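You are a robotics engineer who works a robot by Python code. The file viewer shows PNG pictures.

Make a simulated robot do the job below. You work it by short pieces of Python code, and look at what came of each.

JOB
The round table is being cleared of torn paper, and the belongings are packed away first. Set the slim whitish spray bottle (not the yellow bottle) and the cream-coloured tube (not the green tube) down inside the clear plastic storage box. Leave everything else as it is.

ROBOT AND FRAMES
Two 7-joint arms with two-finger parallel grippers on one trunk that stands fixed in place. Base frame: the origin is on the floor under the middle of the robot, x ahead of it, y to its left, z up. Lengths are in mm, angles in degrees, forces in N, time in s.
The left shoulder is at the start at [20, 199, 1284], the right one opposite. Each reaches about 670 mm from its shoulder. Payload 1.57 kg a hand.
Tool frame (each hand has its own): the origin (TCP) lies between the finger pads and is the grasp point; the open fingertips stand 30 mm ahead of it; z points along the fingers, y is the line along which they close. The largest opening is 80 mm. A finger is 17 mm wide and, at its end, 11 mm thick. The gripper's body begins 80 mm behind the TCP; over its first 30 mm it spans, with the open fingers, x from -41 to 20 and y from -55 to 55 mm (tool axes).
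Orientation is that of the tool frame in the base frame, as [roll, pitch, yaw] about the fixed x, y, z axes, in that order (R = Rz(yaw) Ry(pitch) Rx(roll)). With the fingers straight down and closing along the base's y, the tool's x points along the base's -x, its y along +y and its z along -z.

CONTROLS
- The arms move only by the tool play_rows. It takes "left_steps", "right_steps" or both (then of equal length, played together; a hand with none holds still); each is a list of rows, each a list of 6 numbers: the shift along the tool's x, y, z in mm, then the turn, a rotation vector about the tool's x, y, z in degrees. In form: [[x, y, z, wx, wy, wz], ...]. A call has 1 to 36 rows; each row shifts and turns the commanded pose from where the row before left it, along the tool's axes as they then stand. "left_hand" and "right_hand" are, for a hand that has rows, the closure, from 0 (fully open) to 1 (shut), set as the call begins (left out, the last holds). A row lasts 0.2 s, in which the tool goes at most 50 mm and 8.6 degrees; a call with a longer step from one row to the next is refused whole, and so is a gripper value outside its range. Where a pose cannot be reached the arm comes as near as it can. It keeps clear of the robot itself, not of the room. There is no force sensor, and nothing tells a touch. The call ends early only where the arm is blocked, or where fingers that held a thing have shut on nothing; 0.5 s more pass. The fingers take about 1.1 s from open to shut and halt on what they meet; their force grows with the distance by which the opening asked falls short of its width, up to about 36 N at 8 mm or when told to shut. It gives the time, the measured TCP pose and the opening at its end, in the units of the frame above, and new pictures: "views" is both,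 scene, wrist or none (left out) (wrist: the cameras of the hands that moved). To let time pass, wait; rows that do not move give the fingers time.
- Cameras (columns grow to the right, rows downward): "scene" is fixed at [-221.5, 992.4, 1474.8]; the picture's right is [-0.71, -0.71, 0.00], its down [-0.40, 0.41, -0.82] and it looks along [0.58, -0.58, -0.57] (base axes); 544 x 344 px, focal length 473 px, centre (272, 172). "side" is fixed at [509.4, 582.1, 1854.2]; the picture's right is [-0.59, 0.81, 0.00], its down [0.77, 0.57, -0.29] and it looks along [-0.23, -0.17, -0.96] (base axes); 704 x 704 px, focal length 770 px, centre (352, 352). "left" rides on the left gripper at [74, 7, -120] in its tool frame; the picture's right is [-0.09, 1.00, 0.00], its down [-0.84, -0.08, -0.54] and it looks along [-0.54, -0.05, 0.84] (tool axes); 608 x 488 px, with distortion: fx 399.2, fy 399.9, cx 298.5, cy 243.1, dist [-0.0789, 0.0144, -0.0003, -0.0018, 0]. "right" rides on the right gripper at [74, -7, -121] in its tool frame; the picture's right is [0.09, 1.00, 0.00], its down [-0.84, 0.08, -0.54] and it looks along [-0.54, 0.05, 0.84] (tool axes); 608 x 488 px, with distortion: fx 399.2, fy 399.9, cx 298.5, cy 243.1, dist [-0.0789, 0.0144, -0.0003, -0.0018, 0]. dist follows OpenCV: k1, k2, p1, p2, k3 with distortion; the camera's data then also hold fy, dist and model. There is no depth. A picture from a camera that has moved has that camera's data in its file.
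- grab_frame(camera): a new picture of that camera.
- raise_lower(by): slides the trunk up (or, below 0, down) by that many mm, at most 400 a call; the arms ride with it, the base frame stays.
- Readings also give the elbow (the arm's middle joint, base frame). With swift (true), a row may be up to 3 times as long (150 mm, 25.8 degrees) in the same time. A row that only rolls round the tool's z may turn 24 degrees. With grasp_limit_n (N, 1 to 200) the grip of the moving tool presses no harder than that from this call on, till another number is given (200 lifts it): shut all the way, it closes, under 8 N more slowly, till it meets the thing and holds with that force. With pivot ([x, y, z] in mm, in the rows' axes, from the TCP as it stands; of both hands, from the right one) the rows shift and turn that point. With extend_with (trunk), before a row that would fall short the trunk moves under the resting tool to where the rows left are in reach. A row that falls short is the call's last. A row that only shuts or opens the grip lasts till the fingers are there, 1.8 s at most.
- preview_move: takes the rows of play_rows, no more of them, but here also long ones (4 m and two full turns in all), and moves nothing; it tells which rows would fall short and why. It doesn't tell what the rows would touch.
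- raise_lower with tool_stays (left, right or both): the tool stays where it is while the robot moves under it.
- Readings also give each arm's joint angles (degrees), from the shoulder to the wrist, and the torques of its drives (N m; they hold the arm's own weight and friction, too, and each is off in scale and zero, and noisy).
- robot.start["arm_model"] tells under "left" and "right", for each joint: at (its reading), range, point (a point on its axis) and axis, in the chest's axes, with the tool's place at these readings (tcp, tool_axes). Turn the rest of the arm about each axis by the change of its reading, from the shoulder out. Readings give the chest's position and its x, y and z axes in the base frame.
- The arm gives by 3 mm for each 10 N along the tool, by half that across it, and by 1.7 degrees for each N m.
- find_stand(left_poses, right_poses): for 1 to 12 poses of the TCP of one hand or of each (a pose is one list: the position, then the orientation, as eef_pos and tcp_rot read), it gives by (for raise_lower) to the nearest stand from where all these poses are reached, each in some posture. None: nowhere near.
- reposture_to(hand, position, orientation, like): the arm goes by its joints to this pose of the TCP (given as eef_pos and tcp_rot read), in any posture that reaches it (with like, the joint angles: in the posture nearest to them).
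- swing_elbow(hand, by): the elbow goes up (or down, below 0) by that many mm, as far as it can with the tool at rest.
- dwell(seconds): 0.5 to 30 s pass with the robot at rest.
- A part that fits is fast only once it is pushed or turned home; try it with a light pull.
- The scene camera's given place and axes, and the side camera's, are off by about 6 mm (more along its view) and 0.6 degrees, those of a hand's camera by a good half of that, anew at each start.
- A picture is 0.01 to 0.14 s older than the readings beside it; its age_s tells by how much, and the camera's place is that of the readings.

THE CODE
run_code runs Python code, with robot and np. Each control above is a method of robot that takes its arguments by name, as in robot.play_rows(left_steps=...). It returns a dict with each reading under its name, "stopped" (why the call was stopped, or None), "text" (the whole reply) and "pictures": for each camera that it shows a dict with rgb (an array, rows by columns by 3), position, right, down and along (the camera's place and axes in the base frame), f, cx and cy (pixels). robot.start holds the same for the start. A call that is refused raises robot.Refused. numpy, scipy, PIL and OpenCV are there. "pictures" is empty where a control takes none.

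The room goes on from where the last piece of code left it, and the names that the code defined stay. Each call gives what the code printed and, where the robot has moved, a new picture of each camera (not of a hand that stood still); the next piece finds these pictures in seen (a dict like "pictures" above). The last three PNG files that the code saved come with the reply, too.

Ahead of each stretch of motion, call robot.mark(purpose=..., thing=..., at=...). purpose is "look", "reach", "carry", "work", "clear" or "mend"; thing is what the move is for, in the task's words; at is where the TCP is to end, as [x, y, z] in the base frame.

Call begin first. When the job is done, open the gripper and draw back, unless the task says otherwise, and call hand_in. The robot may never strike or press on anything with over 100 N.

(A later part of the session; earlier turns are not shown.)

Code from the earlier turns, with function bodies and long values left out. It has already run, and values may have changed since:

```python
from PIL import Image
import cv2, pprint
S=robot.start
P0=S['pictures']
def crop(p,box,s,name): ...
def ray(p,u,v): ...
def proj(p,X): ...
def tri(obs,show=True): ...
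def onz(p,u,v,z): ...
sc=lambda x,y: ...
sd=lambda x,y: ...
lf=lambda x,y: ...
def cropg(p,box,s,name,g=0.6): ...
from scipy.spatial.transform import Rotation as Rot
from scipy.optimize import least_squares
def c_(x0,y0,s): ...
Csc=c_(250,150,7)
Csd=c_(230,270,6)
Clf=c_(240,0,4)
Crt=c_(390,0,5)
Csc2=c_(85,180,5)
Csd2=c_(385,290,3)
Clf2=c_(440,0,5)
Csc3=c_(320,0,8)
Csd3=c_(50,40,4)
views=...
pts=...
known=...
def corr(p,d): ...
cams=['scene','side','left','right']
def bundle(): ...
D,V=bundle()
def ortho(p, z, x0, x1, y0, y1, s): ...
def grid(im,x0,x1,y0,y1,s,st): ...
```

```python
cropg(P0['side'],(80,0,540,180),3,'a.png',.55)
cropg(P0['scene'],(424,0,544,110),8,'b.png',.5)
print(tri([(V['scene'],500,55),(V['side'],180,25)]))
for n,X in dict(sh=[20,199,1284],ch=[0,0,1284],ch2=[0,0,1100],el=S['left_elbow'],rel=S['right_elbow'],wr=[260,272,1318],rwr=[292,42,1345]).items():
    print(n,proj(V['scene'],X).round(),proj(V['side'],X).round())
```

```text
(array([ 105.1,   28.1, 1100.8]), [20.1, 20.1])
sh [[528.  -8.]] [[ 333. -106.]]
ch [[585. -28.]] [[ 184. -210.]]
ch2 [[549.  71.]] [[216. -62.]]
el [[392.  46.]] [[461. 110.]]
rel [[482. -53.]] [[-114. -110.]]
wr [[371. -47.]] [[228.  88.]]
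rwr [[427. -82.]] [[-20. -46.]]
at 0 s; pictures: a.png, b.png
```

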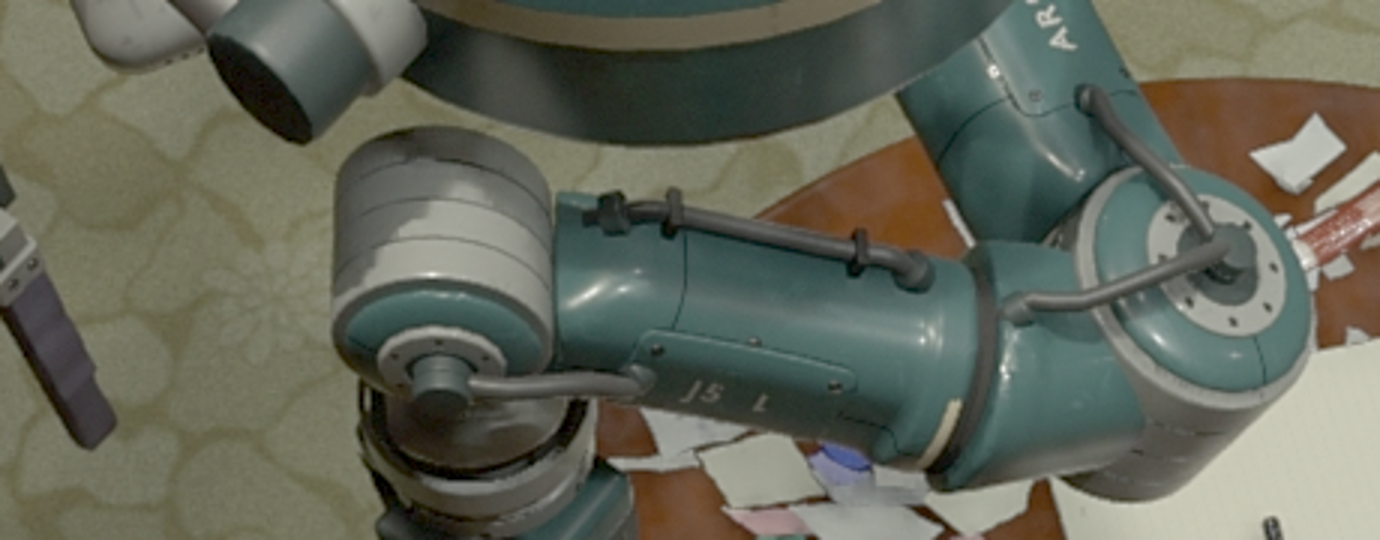

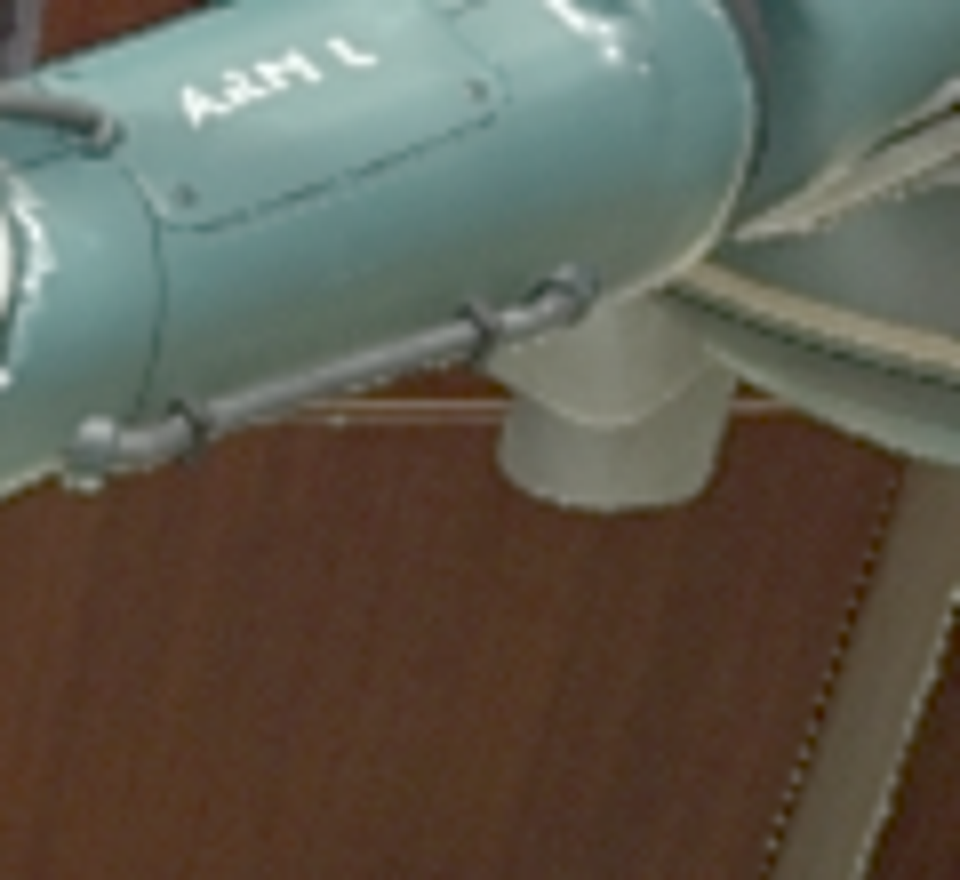

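```python
from scipy.interpolate import CubicSpline, PchipInterpolator
BC=np.array([288,651.]);BA=np.array([.697,.717]);BB=np.array([.717,-.697])
def box(a,b,z): return np.r_[BC+a*BA+b*BB,z]
def tobox(X): d=np.array(X[:2])-BC; return np.array([d@BA,d@BB,X[2]]).round(1)
def RR(head,lean):
    h=np.radians(head);l=np.radians(lean)
    u=np.array([np.cos(h),np.sin(h),0]);k=np.array([0,0,1.])
    z=u*np.sin(l)-k*np.cos(l);x=u*np.cos(l)+k*np.sin(l)
    return np.stack([x,np.cross(z,x),z],1)
def rpy(R): return Rot.from_matrix(R).as_euler('xyz',degrees=True)
def pose(r): return np.array(r['left_eef_pos'],float),Rot.from_euler('xyz',r['left_tcp_rot'],degrees=True).as_matrix()
def rows_from(p,R,poses):
    out=[]
    for q,Q in poses:
        out.append(np.r_[R.T@(q-p),np.degrees(Rot.from_matrix(R.T@Q).as_rotvec())].round(3).tolist());p,R=q,Q
    return out
def ease(n,ra=.25,rb=.3):
    t=(np.arange(n)+.5)/n;v=np.minimum(1,np.minimum(t/ra,(1-t)/rb));v=np.sin(v*np.pi/2)
    return np.cumsum(v)/v.sum()
from scipy.interpolate import BSpline
def path(ctrl,n,ra=.25,rb=.3,k=2):
    # ctrl: rows of x,y,z,heading,lean; clamped B-spline, eased by arc length
    C=np.array(ctrl,float);k=min(k,len(C)-1)
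    t=np.r_[np.zeros(k),np.linspace(0,1,len(C)-k+1),np.ones(k)]
    u=np.linspace(0,1,1500);Q=BSpline(t,C,k)(u)
    d=np.diff(Q,axis=0);s=np.r_[0,np.cumsum(np.sqrt((d[:,:3]**2).sum(1)+16*(d[:,3:]**2).sum(1)))]
    W=np.stack([np.interp(ease(n,ra,rb)*s[-1],s,Q[:,i]) for i in range(5)],1)
    return W,[(w[:3],RR(w[3],w[4])) for w in W]
def stat(rows):
    a=np.array(rows);print(len(a),'rows, max',np.linalg.norm(a[:,:3],axis=1).max().round(1),np.linalg.norm(a[:,3:],axis=1).max().round(1))
AM=S['arm_model']['left']
def fk(q):
    R=np.eye(3);t=np.zeros(3);P=[];A=[]
    for i in range(7):
        a=np.array(AM['axis'][i]);a=a/np.linalg.norm(a);p=np.array(AM['point'][i])
        P.append(R@p+t);A.append(R@a)
        Ri=Rot.from_rotvec(a*np.radians(q[i]-AM['at'][i])).as_matrix()
        t=R@(p-Ri@p)+t;R=R@Ri
    return R@np.array(AM['tcp'])+t,R@np.array(AM['tool_axes']).T,np.array(P),np.array(A)
def ik(q,p,R,ch):
    q=np.array(q,float);lo,hi=np.array(AM['range']).T
    for _ in range(60):
        t,Q,P,A=fk(q);e=np.r_[(p-ch-t)/300,Rot.from_matrix(R@Q.T).as_rotvec()]
        J=np.vstack([np.cross(A,t-P).T/300,A.T])
        q=np.clip(q+np.degrees(J.T@np.linalg.solve(J@J.T+1e-3*np.eye(6),e))*.6,lo,hi)
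    return q,np.linalg.norm(e)*300,P+ch
G=np.array([307.7,371,838.]);HB,LB=62,35
pre=G-105*RR(HB,LB)[:,2]
p,R=pose(S)
W1,ps1=path([[*p,180,0],[265,290,1020,100,18],[*pre,HB,LB]],20)
PB=box(30,40,838)
W2,ps2=path([[*pre,HB,LB],[*G,HB,LB]],5)
W3,ps3=path([[*G,HB,LB],[*G[:2],1030,HB,LB],[*PB[:2],1025,58,LB]],14)
q=S['left_joint angles'];ch=np.array(S['chest position'])
for w,(a,b) in zip(np.vstack([W1,W2,W3]),ps1+ps2+ps3):
    q,e,Pj=ik(q,a,b,ch);print(w.round(),q.round(),round(e,1),Pj[3].round())
rows1=rows_from(p,R,ps1);stat(rows1)
print(robot.preview_move(left_steps=rows_from(p,R,ps1+ps2[-1:]+ps3))['text'])
PT=box(-45,-15,790);GT=np.array([265,276,790.])
print(robot.find_stand(left_poses=[[*PB,*rpy(RR(58,LB))],[*PB[:2],1000,*rpy(RR(58,LB))],[*GT,*rpy(RR(109,20))],[*PT,*rpy(RR(50,20))],[*PT[:2],990,*rpy(RR(50,20))]])['text'])
```

```text
[ 260.  273. 1107.  179.    0.] [  50.   68.  -34.  126.   89. -112.   50.] 0.0 [ 111.  415. 1234.]
[2.600e+02 2.740e+02 1.103e+03 1.750e+02 1.000e+00] [  49.   68.  -35.  125.   88. -112.   46.] 0.0 [ 112.  414. 1233.]
[ 261.  275. 1096.  170.    2.] [  49.   67.  -36.  124.   87. -113.   39.] 0.0 [ 114.  413. 1230.]
[ 261.  277. 1088.  163.    4.] [  49.   66.  -38.  123.   86. -113.   32.] 0.0 [ 116.  411. 1226.]
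[ 262.  278. 1079.  155.    6.] [  48.   65.  -39.  121.   84. -114.   24.] 0.0 [ 120.  408. 1222.]
[ 263.  281. 1070.  148.    8.] [  48.   63.  -42.  120.   82. -114.   16.] 0.0 [ 124.  405. 1218.]
[ 263.  283. 1060.  140.   10.] [  48.   62.  -44.  119.   79. -115.    8.] 0.0 [ 127.  401. 1214.]
[ 264.  285. 1050.  132.   12.] [  49.   61.  -47.  118.   76. -115.    1.] 0.0 [ 130.  399. 1211.]
[ 265.  287. 1039.  125.   14.] [  49.   60.  -50.  118.   73. -115.   -6.] 0.0 [ 133.  396. 1207.]
[ 266.  290. 1028.  117.   16.] [  48.   59.  -53.  118.   69. -115.  -13.] 0.0 [ 134.  393. 1203.]
[ 267.  293. 1017.  110.   18.] [  48.   58.  -56.  118.   64. -114.  -19.] 0.0 [ 135.  391. 1199.]
[ 269.  296. 1005.  103.   20.] [  47.   58.  -59.  119.   60. -113.  -25.] 0.0 [ 135.  390. 1196.]
[270. 299. 993.  95.  22.] [  47.   58.  -63.  119.   55. -111.  -31.] 0.0 [ 134.  389. 1193.]
[272. 302. 980.  88.  25.] [  46.   58.  -66.  120.   49. -109.  -36.] 0.0 [ 132.  388. 1189.]
[273. 306. 967.  81.  27.] [  45.   58.  -70.  121.   43. -106.  -41.] 0.0 [ 129.  388. 1186.]
[275. 309. 954.  75.  30.] [  43.   58.  -74.  121.   37. -103.  -45.] 0.0 [ 125.  389. 1182.]
[277. 313. 942.  69.  32.] [  42.   58.  -77.  120.   31. -100.  -47.] 0.0 [ 122.  389. 1180.]
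[278. 315. 932.  65.  34.] [ 41.  59. -79. 120.  26. -98. -49.] 0.0 [ 119.  389. 1177.]
[279. 317. 926.  63.  35.] [ 40.  59. -81. 119.  23. -96. -50.] 0.0 [ 117.  390. 1176.]
[279. 318. 924.  62.  35.] [ 40.  59. -81. 119.  22. -95. -51.] 0.0 [ 116.  390. 1175.]
[283. 325. 912.  62.  35.] [ 39.  58. -82. 115.  22. -92. -51.] 0.0 [ 115.  389. 1173.]
[290. 338. 891.  62.  35.] [ 38.  58. -83. 109.  20. -86. -52.] 0.0 [ 114.  387. 1169.]
[297. 351. 870.  62.  35.] [ 37.  56. -83. 101.  19. -80. -53.] 0.0 [ 115.  382. 1163.]
[304. 364. 849.  62.  35.] [ 36.  54. -84.  93.  19. -74. -54.] 0.0 [ 117.  377. 1156.]
[308. 371. 838.  62.  35.] [ 36.  53. -84.  89.  19. -70. -55.] 0.0 [ 119.  373. 1152.]
[308. 371. 846.  62.  35.] [ 36.  54. -83.  91.  19. -72. -55.] 0.0 [ 118.  376. 1156.]
[308. 373. 867.  62.  35.] [ 38.  57. -83.  97.  21. -75. -56.] 0.0 [ 115.  385. 1167.]
[309. 379. 896.  62.  35.] [ 40.  62. -81. 103.  24. -78. -58.] 0.0 [ 109.  398. 1184.]
[310. 391. 928.  62.  35.] [ 43.  68. -80. 109.  27. -79. -62.] 0.0 [ 101.  410. 1204.]
[312. 410. 955.  61.  35.] [ 46.  73. -78. 111.  32. -79. -66.] 0.0 [  90.  420. 1223.]
[315. 435. 978.  61.  35.] [ 48.  78. -76. 111.  36. -76. -72.] 0.0 [  78.  427. 1240.]
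[318. 464. 995.  61.  35.] [ 50.  82. -74. 108.  40. -72. -79.] 0.0 [  67.  432. 1253.]
[ 321.  496. 1007.   60.   35.] [ 51.  85. -73. 103.  44. -67. -86.] 0.0 [  59.  435. 1261.]
[ 325.  528. 1016.   60.   35.] [ 52.  86. -73.  96.  48. -62. -94.] 0.0 [  56.  435. 1266.]
[ 328.  561. 1021.   59.   35.] [  53.   86.  -72.   87.   52.  -58. -104.] 0.0 [  58.  435. 1265.]
[ 332.  594. 1024.   59.   35.] [  54.   84.  -71.   76.   57.  -54. -114.] 0.0 [  65.  434. 1262.]
[ 335.  621. 1025.   58.   35.] [  55.   81.  -70.   65.   62.  -51. -125.] 0.0 [  76.  430. 1256.]
[ 337.  638. 1025.   58.   35.] [  56.   77.  -69.   55.   66.  -49. -133.] 0.0 [  87.  427. 1250.]
[ 338.  645. 1025.   58.   35.] [  57.   76.  -69.   52.   67.  -48. -136.] 0.0 [  92.  425. 1248.]
20 rows, max 14.0 7.9
every row is in reach
by: -200.0
at 0 s; pictures: scene, side
```

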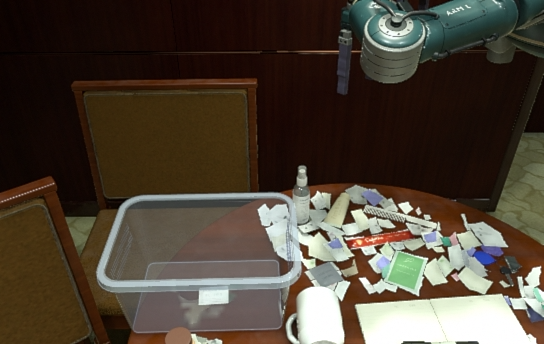

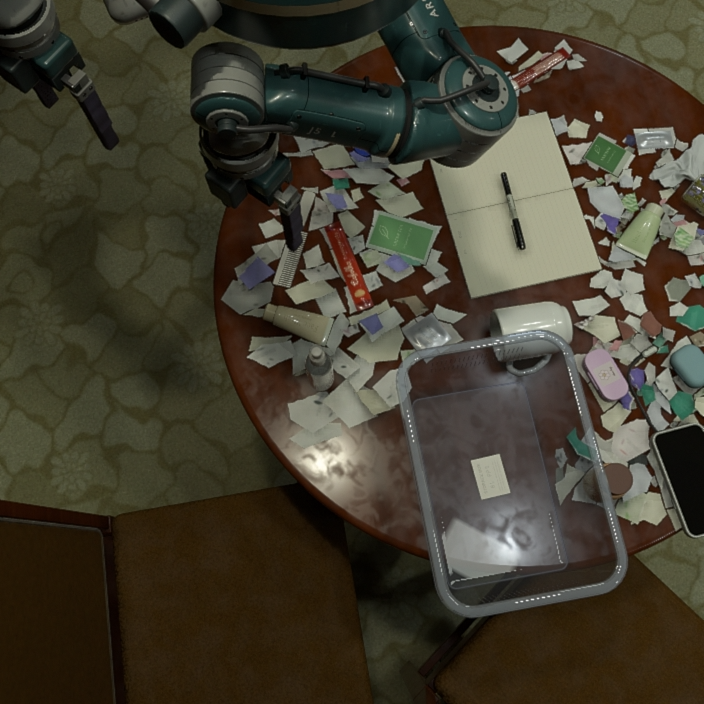

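```python
robot.mark(purpose='reach',thing='slim whitish spray bottle',at=G.tolist())
r1=robot.play_rows(left_steps=rows1,left_hand=0,views='both')
print(r1['text']);print(pre,rpy(RR(HB,LB)))
```

```text
clock: 4.4
left_eef_pos: [280.7, 317.5, 923.3]
left_tcp_rot: [-179.8, -34.8, 62.0]
left_width: 79.9
left_joint angles: [50.3, 58.9, -93.6, 119.3, 26.1, -93.1, -45.4]
left_joint torques: [4.82, 2.04, 2.95, 1.66, -0.36, -0.45, 0.08]
left_elbow: [130.8, 389.6, 1191.2]
right_eef_pos: [291.9, 42.0, 1135.5]
right_tcp_rot: [180.0, 0.0, 180.0]
right_width: 80.0
right_joint angles: [84.4, -2.3, -69.7, 87.6, -96.8, 110.2, -92.3]
right_joint torques: [8.95, -0.21, 4.37, 0.05, 0.0, 0.0, 0.06]
right_elbow: [257.6, -167.6, 1269.6]
left joints allow a turn about the tool's z of: [150.0, -300.0]
trunk travel left (down, up): [-659.0, 581.0]
chest position: [-0.5, 0.4, 1285.7]
chest axes: [[1.0, 0.0, 0.0], [0.0, 1.0, 0.0], [0.0, 0.0, 1.0]]
[279.42582828 317.82401695 924.01096465] [180. -35.  62.]
at 4 s; pictures: scene, left, side
```

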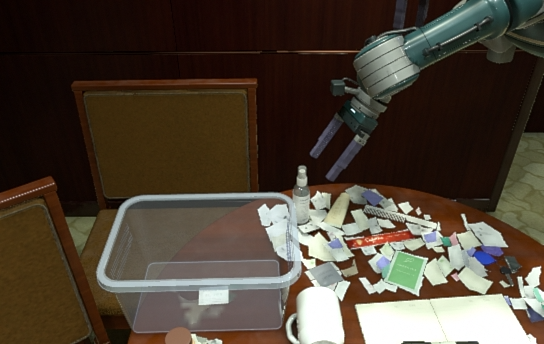

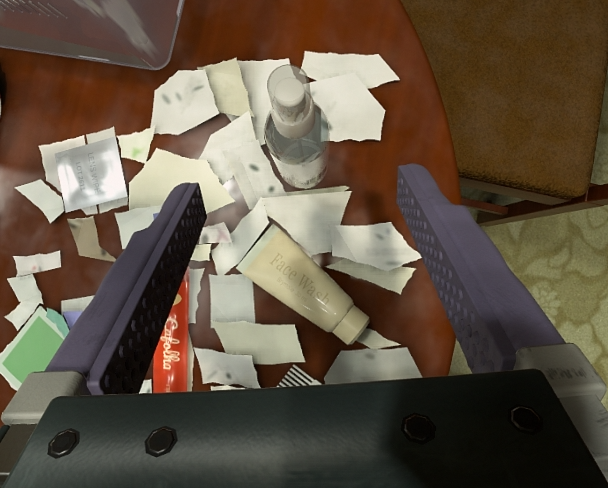

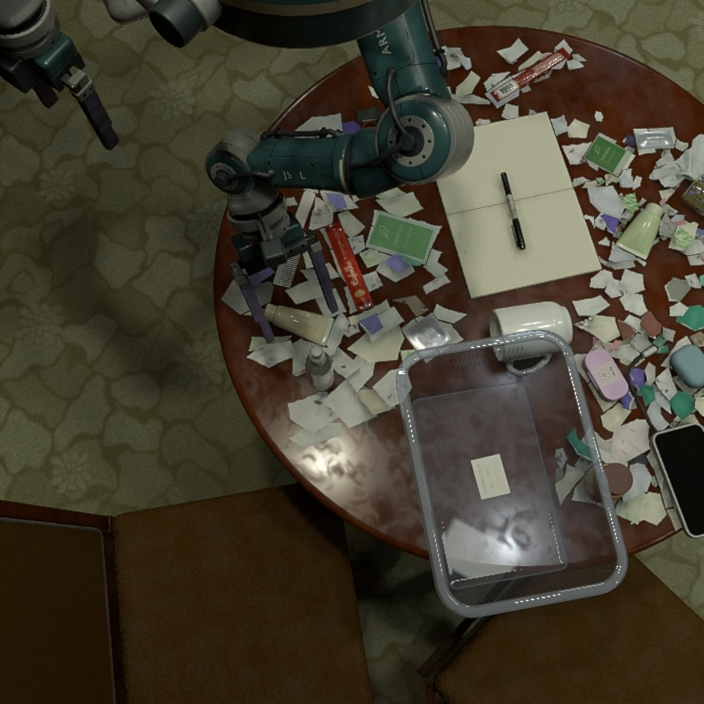

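```python
P1=r1['pictures']
crop(P1['left'],(190,30,440,380),4,'a.png')
cropg(P1['scene'],(280,60,400,230),7,'b.png',.7)
cropg(P1['side'],(210,180,370,400),5,'c.png',.7)
L1=corr(P1['left'],D['left'])
for n,X in dict(t1=[222.5,330.9,764.4],t2=[264.2,345.4,761.4],A=[346.2,263.1,763.5],B=[238.1,272.1,767.3],C=[229.3,244.4,763.3],E=[339.4,298.8,760.5],F=[366.3,354.6,763.1],G=[326.9,336.2,762],dot=[274.6,387.5,766.9],top=[307.5,370.8,898]).items():
    print(n,((proj(L1,X)[0]-[190,30]+.5)*4-.5).round())
```

```text
Traceback (most recent call last):
  File "code9", line 4, in <module>
    cropg(P1['side'],(210,180,370,400),5,'c.png',.7)
          ~~^^^^^^^^
KeyError: 'side'
at 4 s; pictures: a.png, b.png
```

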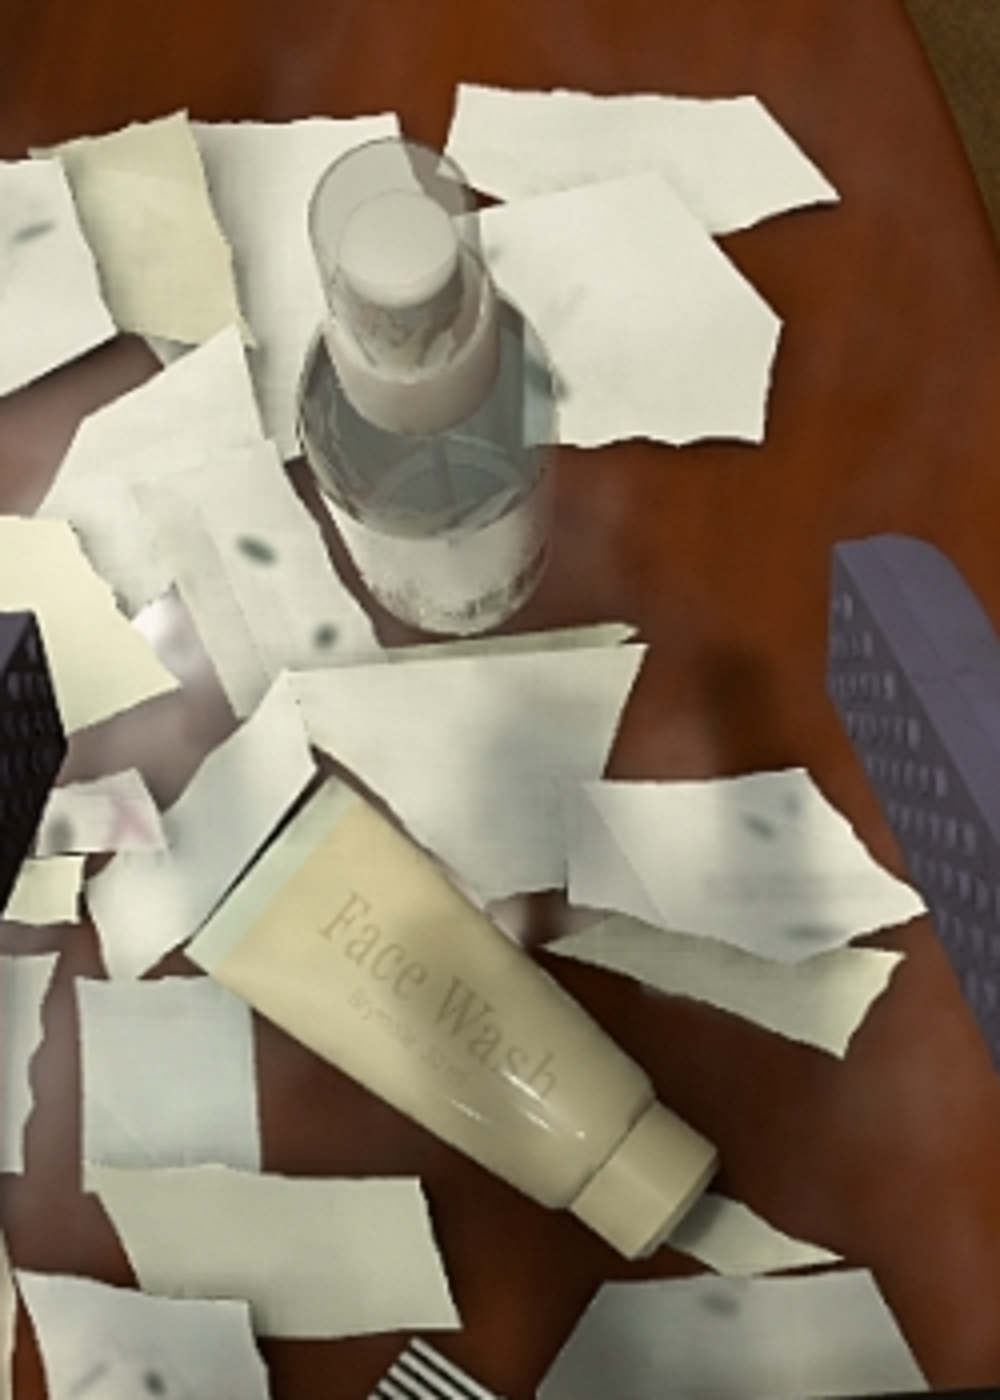

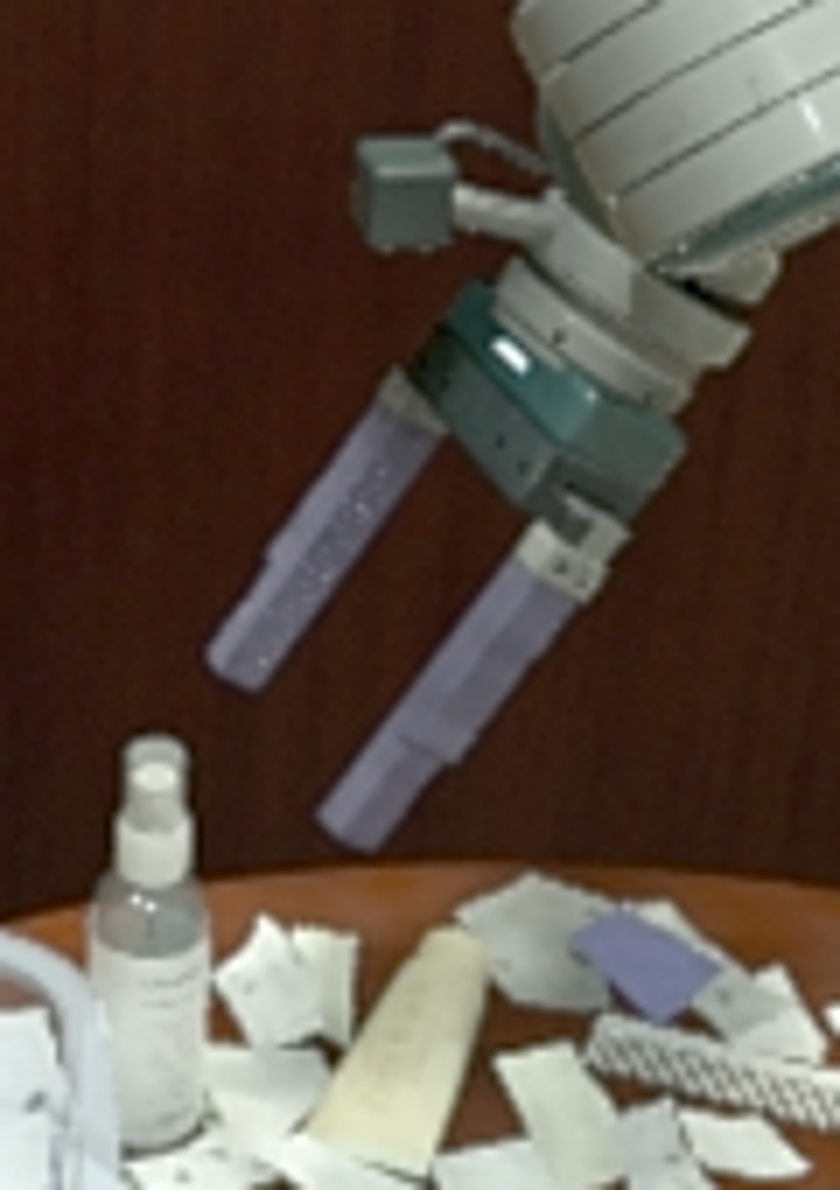

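```python
P1['side']=robot.grab_frame(camera='side')['pictures']['side']
cropg(P1['side'],(210,180,370,400),5,'c.png',.7)
Cl1=c_(190,30,4);Csc4=c_(280,60,7)
views['l1']=('left',P1['left'])
for n,uv in dict(t1=(186,950),t2=(334,774),A=(927,912),B=(419,1178),C=(461,1328),D=(181,683),E=(806,768),F=(763,442),G=(647,645),dot=(255,549),top=(398,246)).items():
    pts[n]['l1']=Cl1(*uv)
pts['cap']=dict(scene=Csc(366,120),left=Clf(728,575),l1=Cl1(390,214))
p,R=pose(r1)
known['f1']=(p+R@[0,45.5,29],dict(scene=Csc4(235,670)))
known['f2']=(p+R@[0,-45.5,29],dict(scene=Csc4(348,830)))
for k in ['f1','f2']: print(proj(V['scene'],known[k][0]),known[k][1],((proj(V['side'],known[k][0])[0]-[210,180]+.5)*5-.5))
D,V=bundle()
```

```text
[[312.82695345 155.13222472]] {'scene': (313.14285714285717, 155.28571428571428)} [299.47931503 789.90882192]
[[328.96494415 178.06637747]] {'scene': (329.2857142857143, 178.14285714285714)} [614.08959398 645.18114501]
scene [-0.57  0.33 -6.98 -0.52  0.01  0.36]
side [ 0.65  1.3  -1.35 -0.17 -0.2   0.15]
left [ 0.77  1.06  1.09  0.03 -0.09 -0.22]
right [ 1.96  0.06 -1.83  0.03  0.63  0.04]
t1 [222.2 332.8 766.2] {'scene': 0.6, 'side': 0.6, 'left': 0.3, 'right': 0.2, 'l1': 0.5}
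t2 [263.6 346.7 763.9] {'side': 0.4, 'left': 1.2, 'right': 0.2, 'l1': 0.2}
A [345.1 265.  765.3] {'scene': 0.5, 'side': 0.2, 'left': 0.5, 'right': 0.6, 'l1': 2.1}
B [237.7 274.  769.1] {'scene': 0.3, 'side': 0.0, 'left': 0.5, 'right': 0.1, 'l1': 0.2}
C [229.  246.  765.4] {'scene': 0.3, 'side': 0.4, 'left': 0.3, 'right': 0.2, 'l1': 0.2}
D [248.  376.4 766. ] {'scene': 0.2, 'side': 0.3, 'left': 0.5, 'right': 0.3, 'l1': 0.3}
E [339.  300.4 762.8] {'scene': 0.6, 'side': 0.2, 'left': 0.1, 'right': 0.3, 'l1': 0.7}
F [365.5 356.3 765.3] {'scene': 0.4, 'side': 0.1, 'left': 0.4, 'right': 0.2, 'l1': 0.0}
G [326.2 337.  764.5] {'side': 0.8, 'left': 0.6, 'right': 0.9, 'l1': 1.9}
dot [273.9 389.4 769.2] {'scene': 0.6, 'side': 0.3, 'left': 0.8, 'right': 0.2, 'l1': 0.7}
L1 [277.  616.7 760. ] {'scene': 0.4, 'side': 0.2, 'left': 0.3}
L2 [245.4 643.5 762.7] {'scene': 0.4, 'side': 0.3}
L3 [282.4 686.  762. ] {'scene': 0.3, 'side': 0.2}
nb1 [ 71.3 480.2 762.7] {'scene': 0.3, 'side': 0.3}
top [306.8 372.4 899.9] {'scene': 0.1, 'side': 0.3, 'left': 0.2, 'l1': 0.1}
cap [306.4 372.1 908.6] {'scene': 0.6, 'left': 0.6, 'l1': 0.1}
at 4 s; pictures: c.png
```

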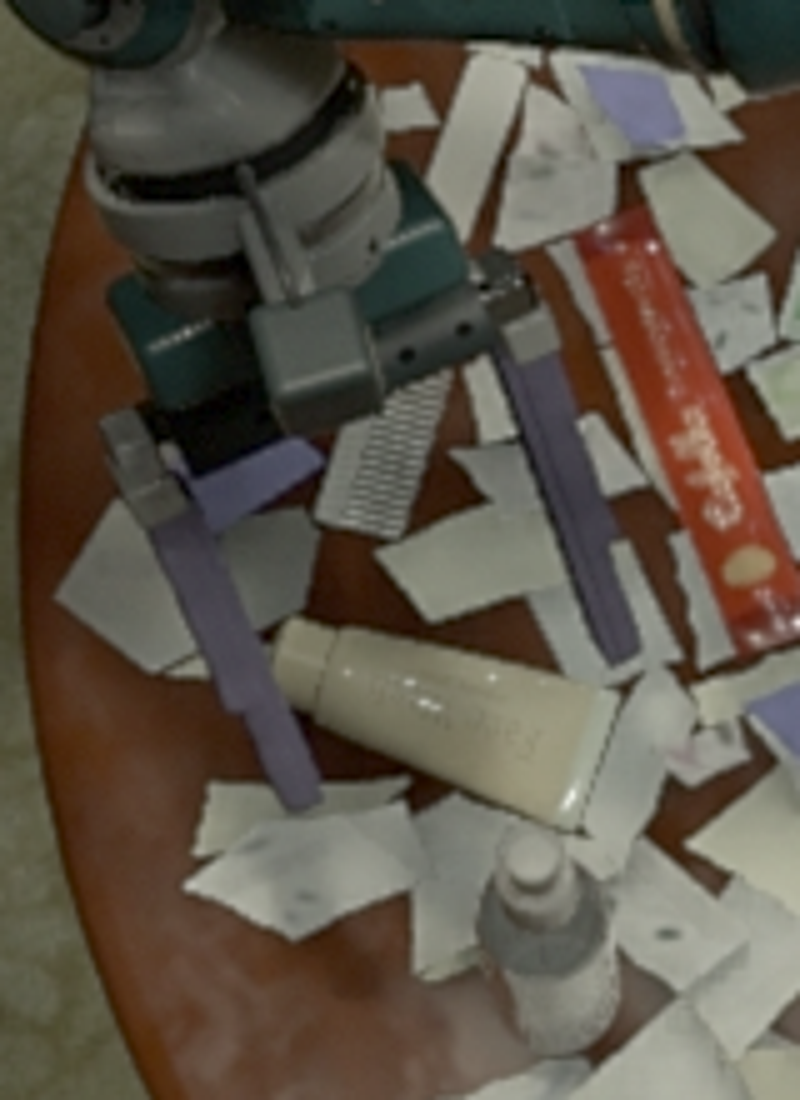

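```python
G=np.array([306.7,372.3,834.])
p,R=pose(r1)
W,ps=path([[*p,HB,LB],[*G,HB,LB]],8,.3,.5)
rows=rows_from(p,RR(HB,LB),ps);stat(rows)
robot.mark(purpose='reach',thing='slim whitish spray bottle',at=G.tolist())
r2=robot.play_rows(left_steps=rows,views='wrist')
print(r2['stopped'],r2['left_eef_pos'],r2['left_tcp_rot'])
if r2['stopped'] is None and np.linalg.norm(np.array(r2['left_eef_pos'])-G)<4:
    r3=robot.play_rows(left_steps=[[0]*6],left_hand=1,grasp_limit_n=18,views='both')
    print(r3['text'])
```

```text
8 rows, max 18.9 0.0
None [304.9, 371.3, 835.1] [-179.8, -34.8, 62.1]
clock: 8.9
left_eef_pos: [305.1, 371.2, 835.0]
left_tcp_rot: [-179.8, -35.1, 62.3]
left_width: 36.0
left_joint angles: [43.0, 52.3, -95.4, 88.2, 21.0, -68.5, -48.7]
left_joint torques: [5.6, 2.84, 2.43, 0.53, -0.33, -0.37, 0.0]
left_elbow: [130.7, 370.8, 1160.0]
right_eef_pos: [291.9, 42.0, 1135.5]
right_tcp_rot: [180.0, 0.0, 180.0]
right_width: 80.0
right_joint angles: [84.4, -2.3, -69.7, 87.6, -96.8, 110.2, -92.3]
right_joint torques: [9.07, -0.08, 4.33, 0.49, 0.02, -0.04, 0.1]
right_elbow: [257.6, -167.6, 1269.6]
left joints allow a turn about the tool's z of: [150.0, -310.0]
trunk travel left (down, up): [-659.0, 581.0]
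chest position: [-0.5, 0.4, 1285.7]
chest axes: [[1.0, 0.0, 0.0], [0.0, 1.0, 0.0], [0.0, 0.0, 1.0]]
at 9 s; pictures: scene, left, side
```

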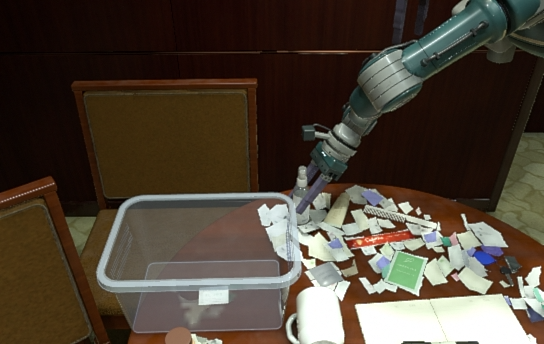

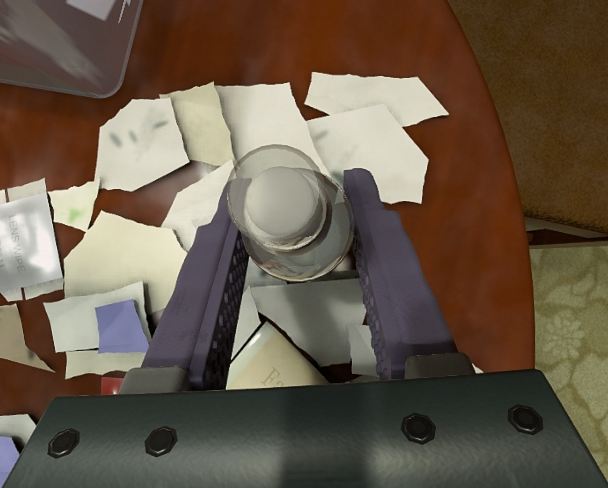

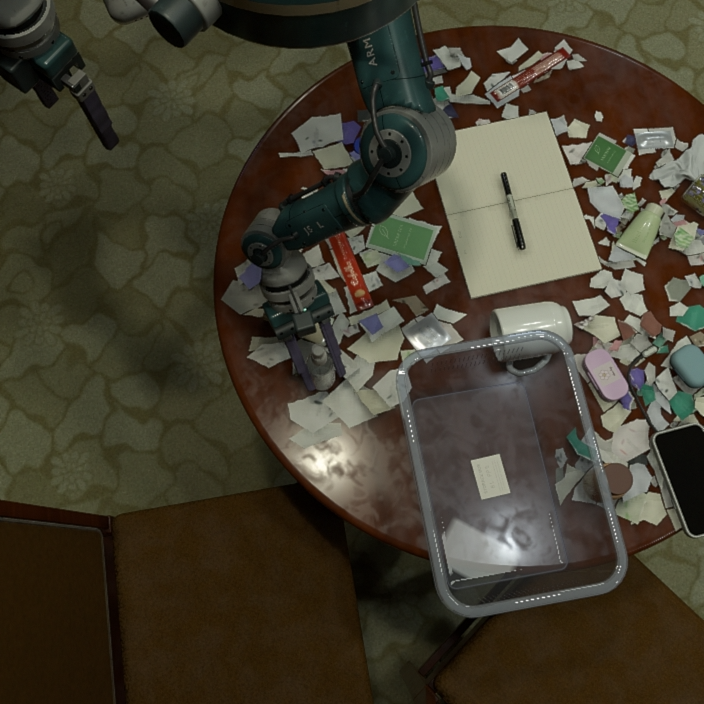

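```python
def orthobox(p,z,s=2,A=220,B=170):
    aa,bb=np.meshgrid(np.arange(A,-A,-1/s),np.arange(-B,B,1/s),indexing='ij')
    X=np.concatenate([BC+aa[...,None]*BA+bb[...,None]*BB,np.full(aa.shape+(1,),float(z))],-1)
    uv=proj(p,X.reshape(-1,3)).reshape(*aa.shape,2).astype(np.float32)
    im=cv2.remap(np.array(p['rgb']).astype(np.uint8),uv[...,0],uv[...,1],cv2.INTER_CUBIC)
    for a in range(-200,201,50):
        r=int((A-a)*s);cv2.line(im,(0,r),(im.shape[1],r),(0,200,255),1);cv2.putText(im,str(a),(2,r-2),0,.45,(255,255,0),1)
    for b in range(-150,151,50):
        c=int((b+B)*s);cv2.line(im,(c,0),(c,im.shape[0]),(0,200,255),1);cv2.putText(im,str(b),(c+2,12),0,.45,(255,255,0),1)
    return im
Image.fromarray(np.hstack([orthobox(V['side'],914),orthobox(V['scene'],914)])).save('a.png')
cmd=np.array([305.2,371.8,834.9,62,35])
PB=box(30,26,835)
W,ps=path([cmd,[305.2,371.8,1035,62,35],[314,470,1037,57,35],[*PB[:2],1025,49,35]],20,.3,.3)
rows=rows_from(cmd[:3],RR(*cmd[3:]),ps);stat(rows)
for w in W: print(tobox(w[:3]),w[3].round())
print(robot.preview_move(left_steps=rows)['text'])
```

```text
20 rows, max 29.2 1.4
[-188.2  206.9  838.7] 62.0
[-188.1  206.9  849.9] 62.0
[-187.9  206.7  867.6] 62.0
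[-187.3  206.2  890.8] 62.0
[-186.1  205.2  917.7] 62.0
[-183.9  203.5  946.5] 62.0
[-180.4  200.6  975.3] 61.0
[-174.4  195.7 1003.4] 61.0
[-163.2  186.6 1028.3] 60.0
[-142.6  169.9 1036.1] 59.0
[-120.5  151.6 1035.5] 58.0
[ -98.4  133.3 1034.5] 56.0
[ -76.3  115.  1033.2] 55.0
[ -54.3   96.6 1031.7] 54.0
[ -32.5   78.3 1030. ] 53.0
[ -12.1   61.3 1028.5] 51.0
[   5.3   46.7 1027.1] 50.0
[  18.7   35.5 1025.9] 50.0
[  27.1   28.4 1025.2] 49.0
[  30.   26. 1025.] 49.0
every row is in reach
at 9 s; pictures: scene, side, a.png
```

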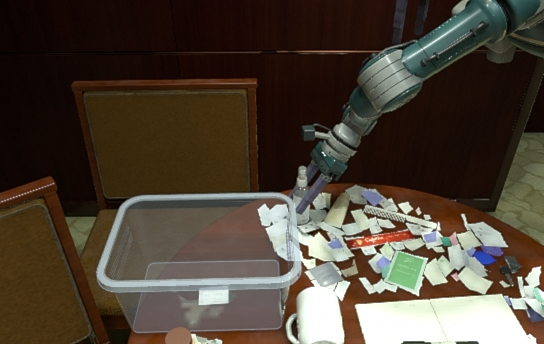

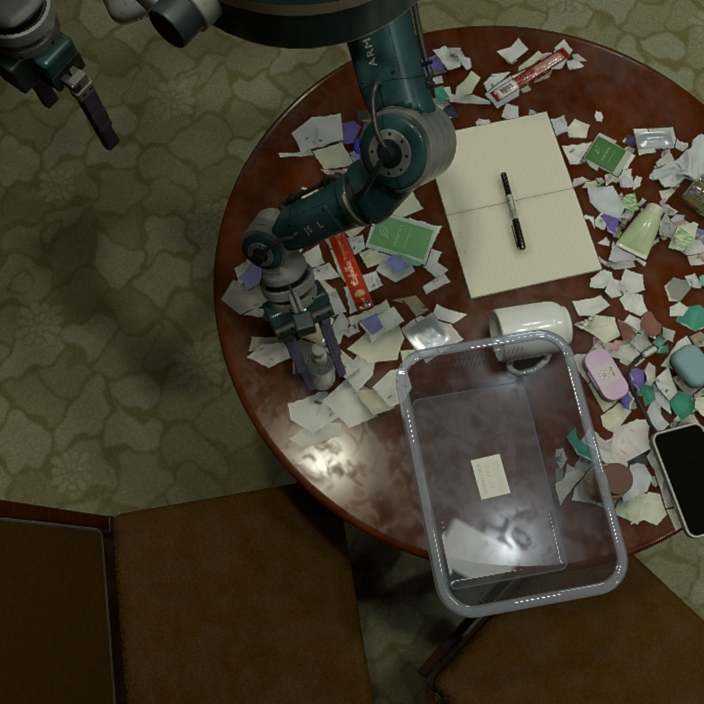

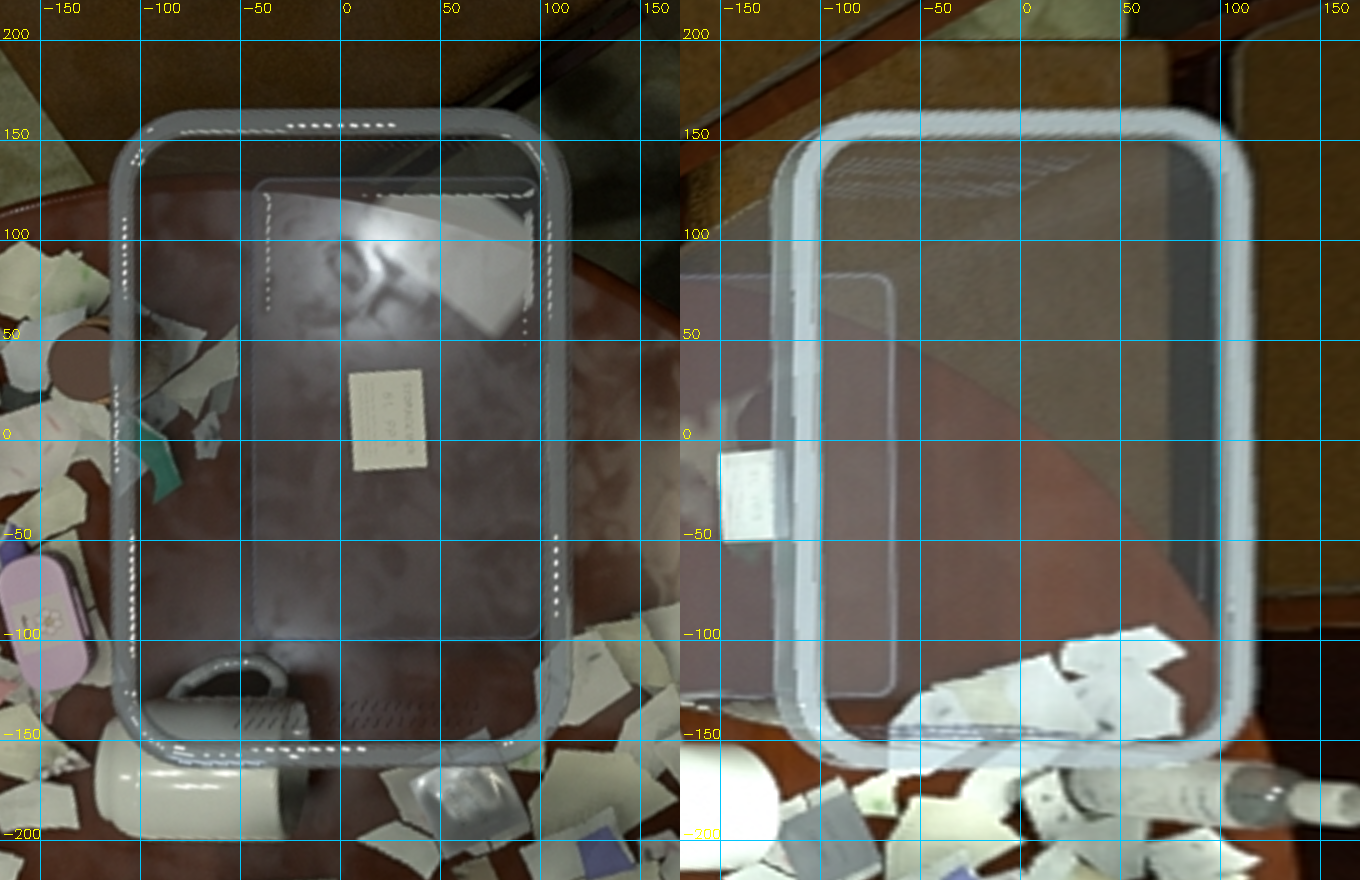

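```python
W,ps=path([cmd,[305.2,371.8,985,62,35],[*box(-100,135,1048),56,35],[*PB[:2],1022,49,35]],20,.3,.3)
rows=rows_from(cmd[:3],RR(*cmd[3:]),ps);stat(rows)
print([tobox(w[:3]).round().tolist() for w in W[6:14]])
robot.mark(purpose='carry',thing='slim whitish spray bottle',at=PB.tolist())
r4=robot.play_rows(left_steps=rows,views='both');cmd=W[-1]
print(r4['text'],cmd)
```

```text
20 rows, max 27.5 1.3
[[-174.0, 196.0, 966.0], [-165.0, 188.0, 991.0], [-151.0, 176.0, 1011.0], [-132.0, 161.0, 1023.0], [-112.0, 144.0, 1030.0], [-91.0, 127.0, 1033.0], [-70.0, 110.0, 1034.0], [-49.0, 92.0, 1033.0]]
clock: 13.3
left_eef_pos: [326.9, 654.7, 1022.7]
left_tcp_rot: [179.9, -34.9, 49.3]
left_width: 36.0
left_joint angles: [59.2, 79.7, -77.2, 49.7, 82.2, -40.5, -153.7]
left_joint torques: [4.98, 4.41, 3.64, -0.98, -0.13, 0.59, -0.01]
left_elbow: [79.1, 430.7, 1253.2]
right_eef_pos: [291.8, 42.0, 1135.5]
right_tcp_rot: [180.0, 0.0, 180.0]
right_width: 80.0
right_joint angles: [84.4, -2.3, -69.7, 87.6, -96.8, 110.2, -92.3]
right_joint torques: [8.79, -0.48, 4.63, 0.08, 0.06, -0.04, 0.06]
right_elbow: [257.6, -167.6, 1269.6]
left joints allow a turn about the tool's z of: [20.0, -320.0]
trunk travel left (down, up): [-659.0, 581.0]
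chest position: [-0.5, 0.4, 1285.7]
chest axes: [[1.0, 0.0, -0.0001], [0.0, 1.0, -0.0001], [0.0001, 0.0001, 1.0]] [ 327.552  654.388 1022.      49.      35.   ]
at 13 s; pictures: scene, left, side
```

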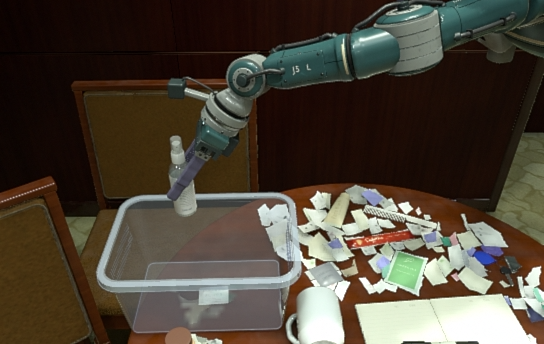

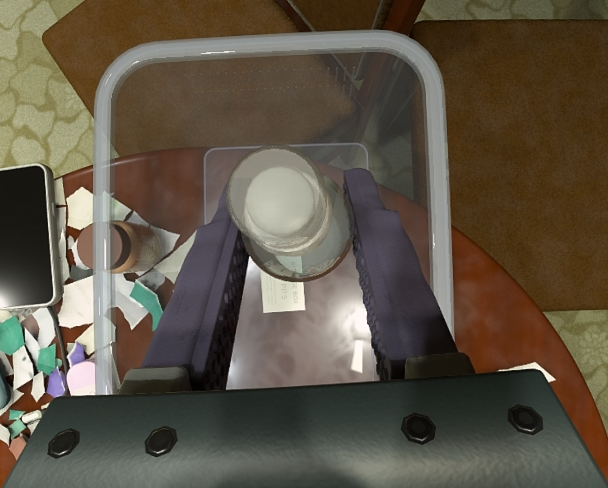

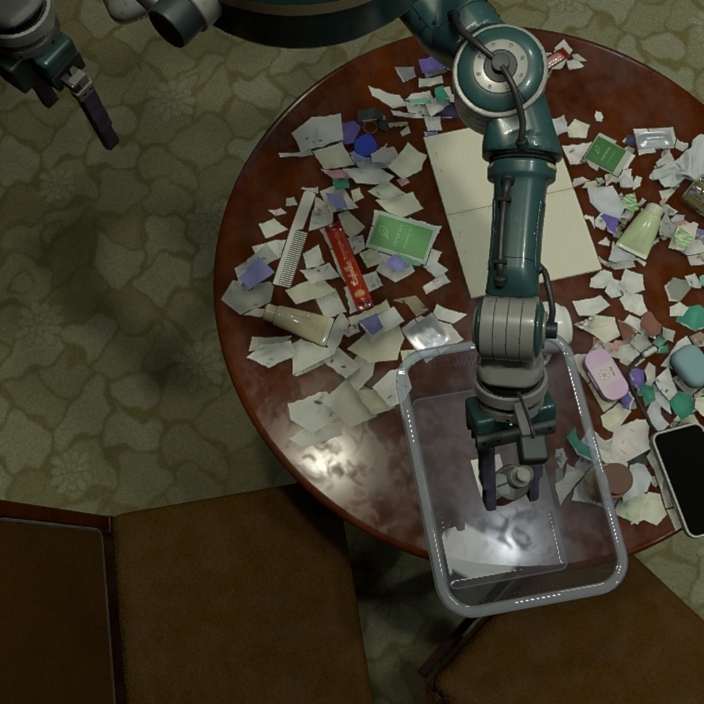

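```python
robot.mark(purpose='carry',thing='slim whitish spray bottle',at=PB.tolist())
r5=robot.raise_lower(by=-170)
print(r5['text'])
P5={c:robot.grab_frame(camera=c)['pictures'][c] for c in ['left','scene','side']}
crop(P5['scene'],(140,200,280,340),7,'a.png')
crop(P5['left'],(170,120,400,390),4,'b.png')
```

```text
clock: 15.9
left_eef_pos: [327.3, 654.3, 852.6]
left_tcp_rot: [179.8, -34.9, 49.1]
left_width: 36.0
left_joint angles: [62.0, 80.1, -80.6, 50.2, 82.8, -40.5, -153.4]
left_joint torques: [4.64, 4.12, 3.29, -1.2, -0.14, 0.58, 0.04]
left_elbow: [78.9, 431.7, 1082.0]
right_eef_pos: [292.8, 42.3, 964.8]
right_tcp_rot: [180.0, 0.0, 180.0]
right_width: 80.0
right_joint angles: [84.9, -2.4, -69.5, 87.4, -96.4, 110.4, -92.3]
right_joint torques: [8.35, 0.23, 4.04, 0.43, -0.07, -0.09, 0.02]
right_elbow: [258.9, -163.1, 1104.3]
trunk travel left (down, up): [-490.0, 750.0]
chest position: [0.3, -0.2, 1111.5]
chest axes: [[1.0, 0.0, 0.0], [0.0, 1.0, -0.0001], [0.0, 0.0001, 1.0]]
at 16 s; pictures: scene, right, left, side, a.png, b.png
```

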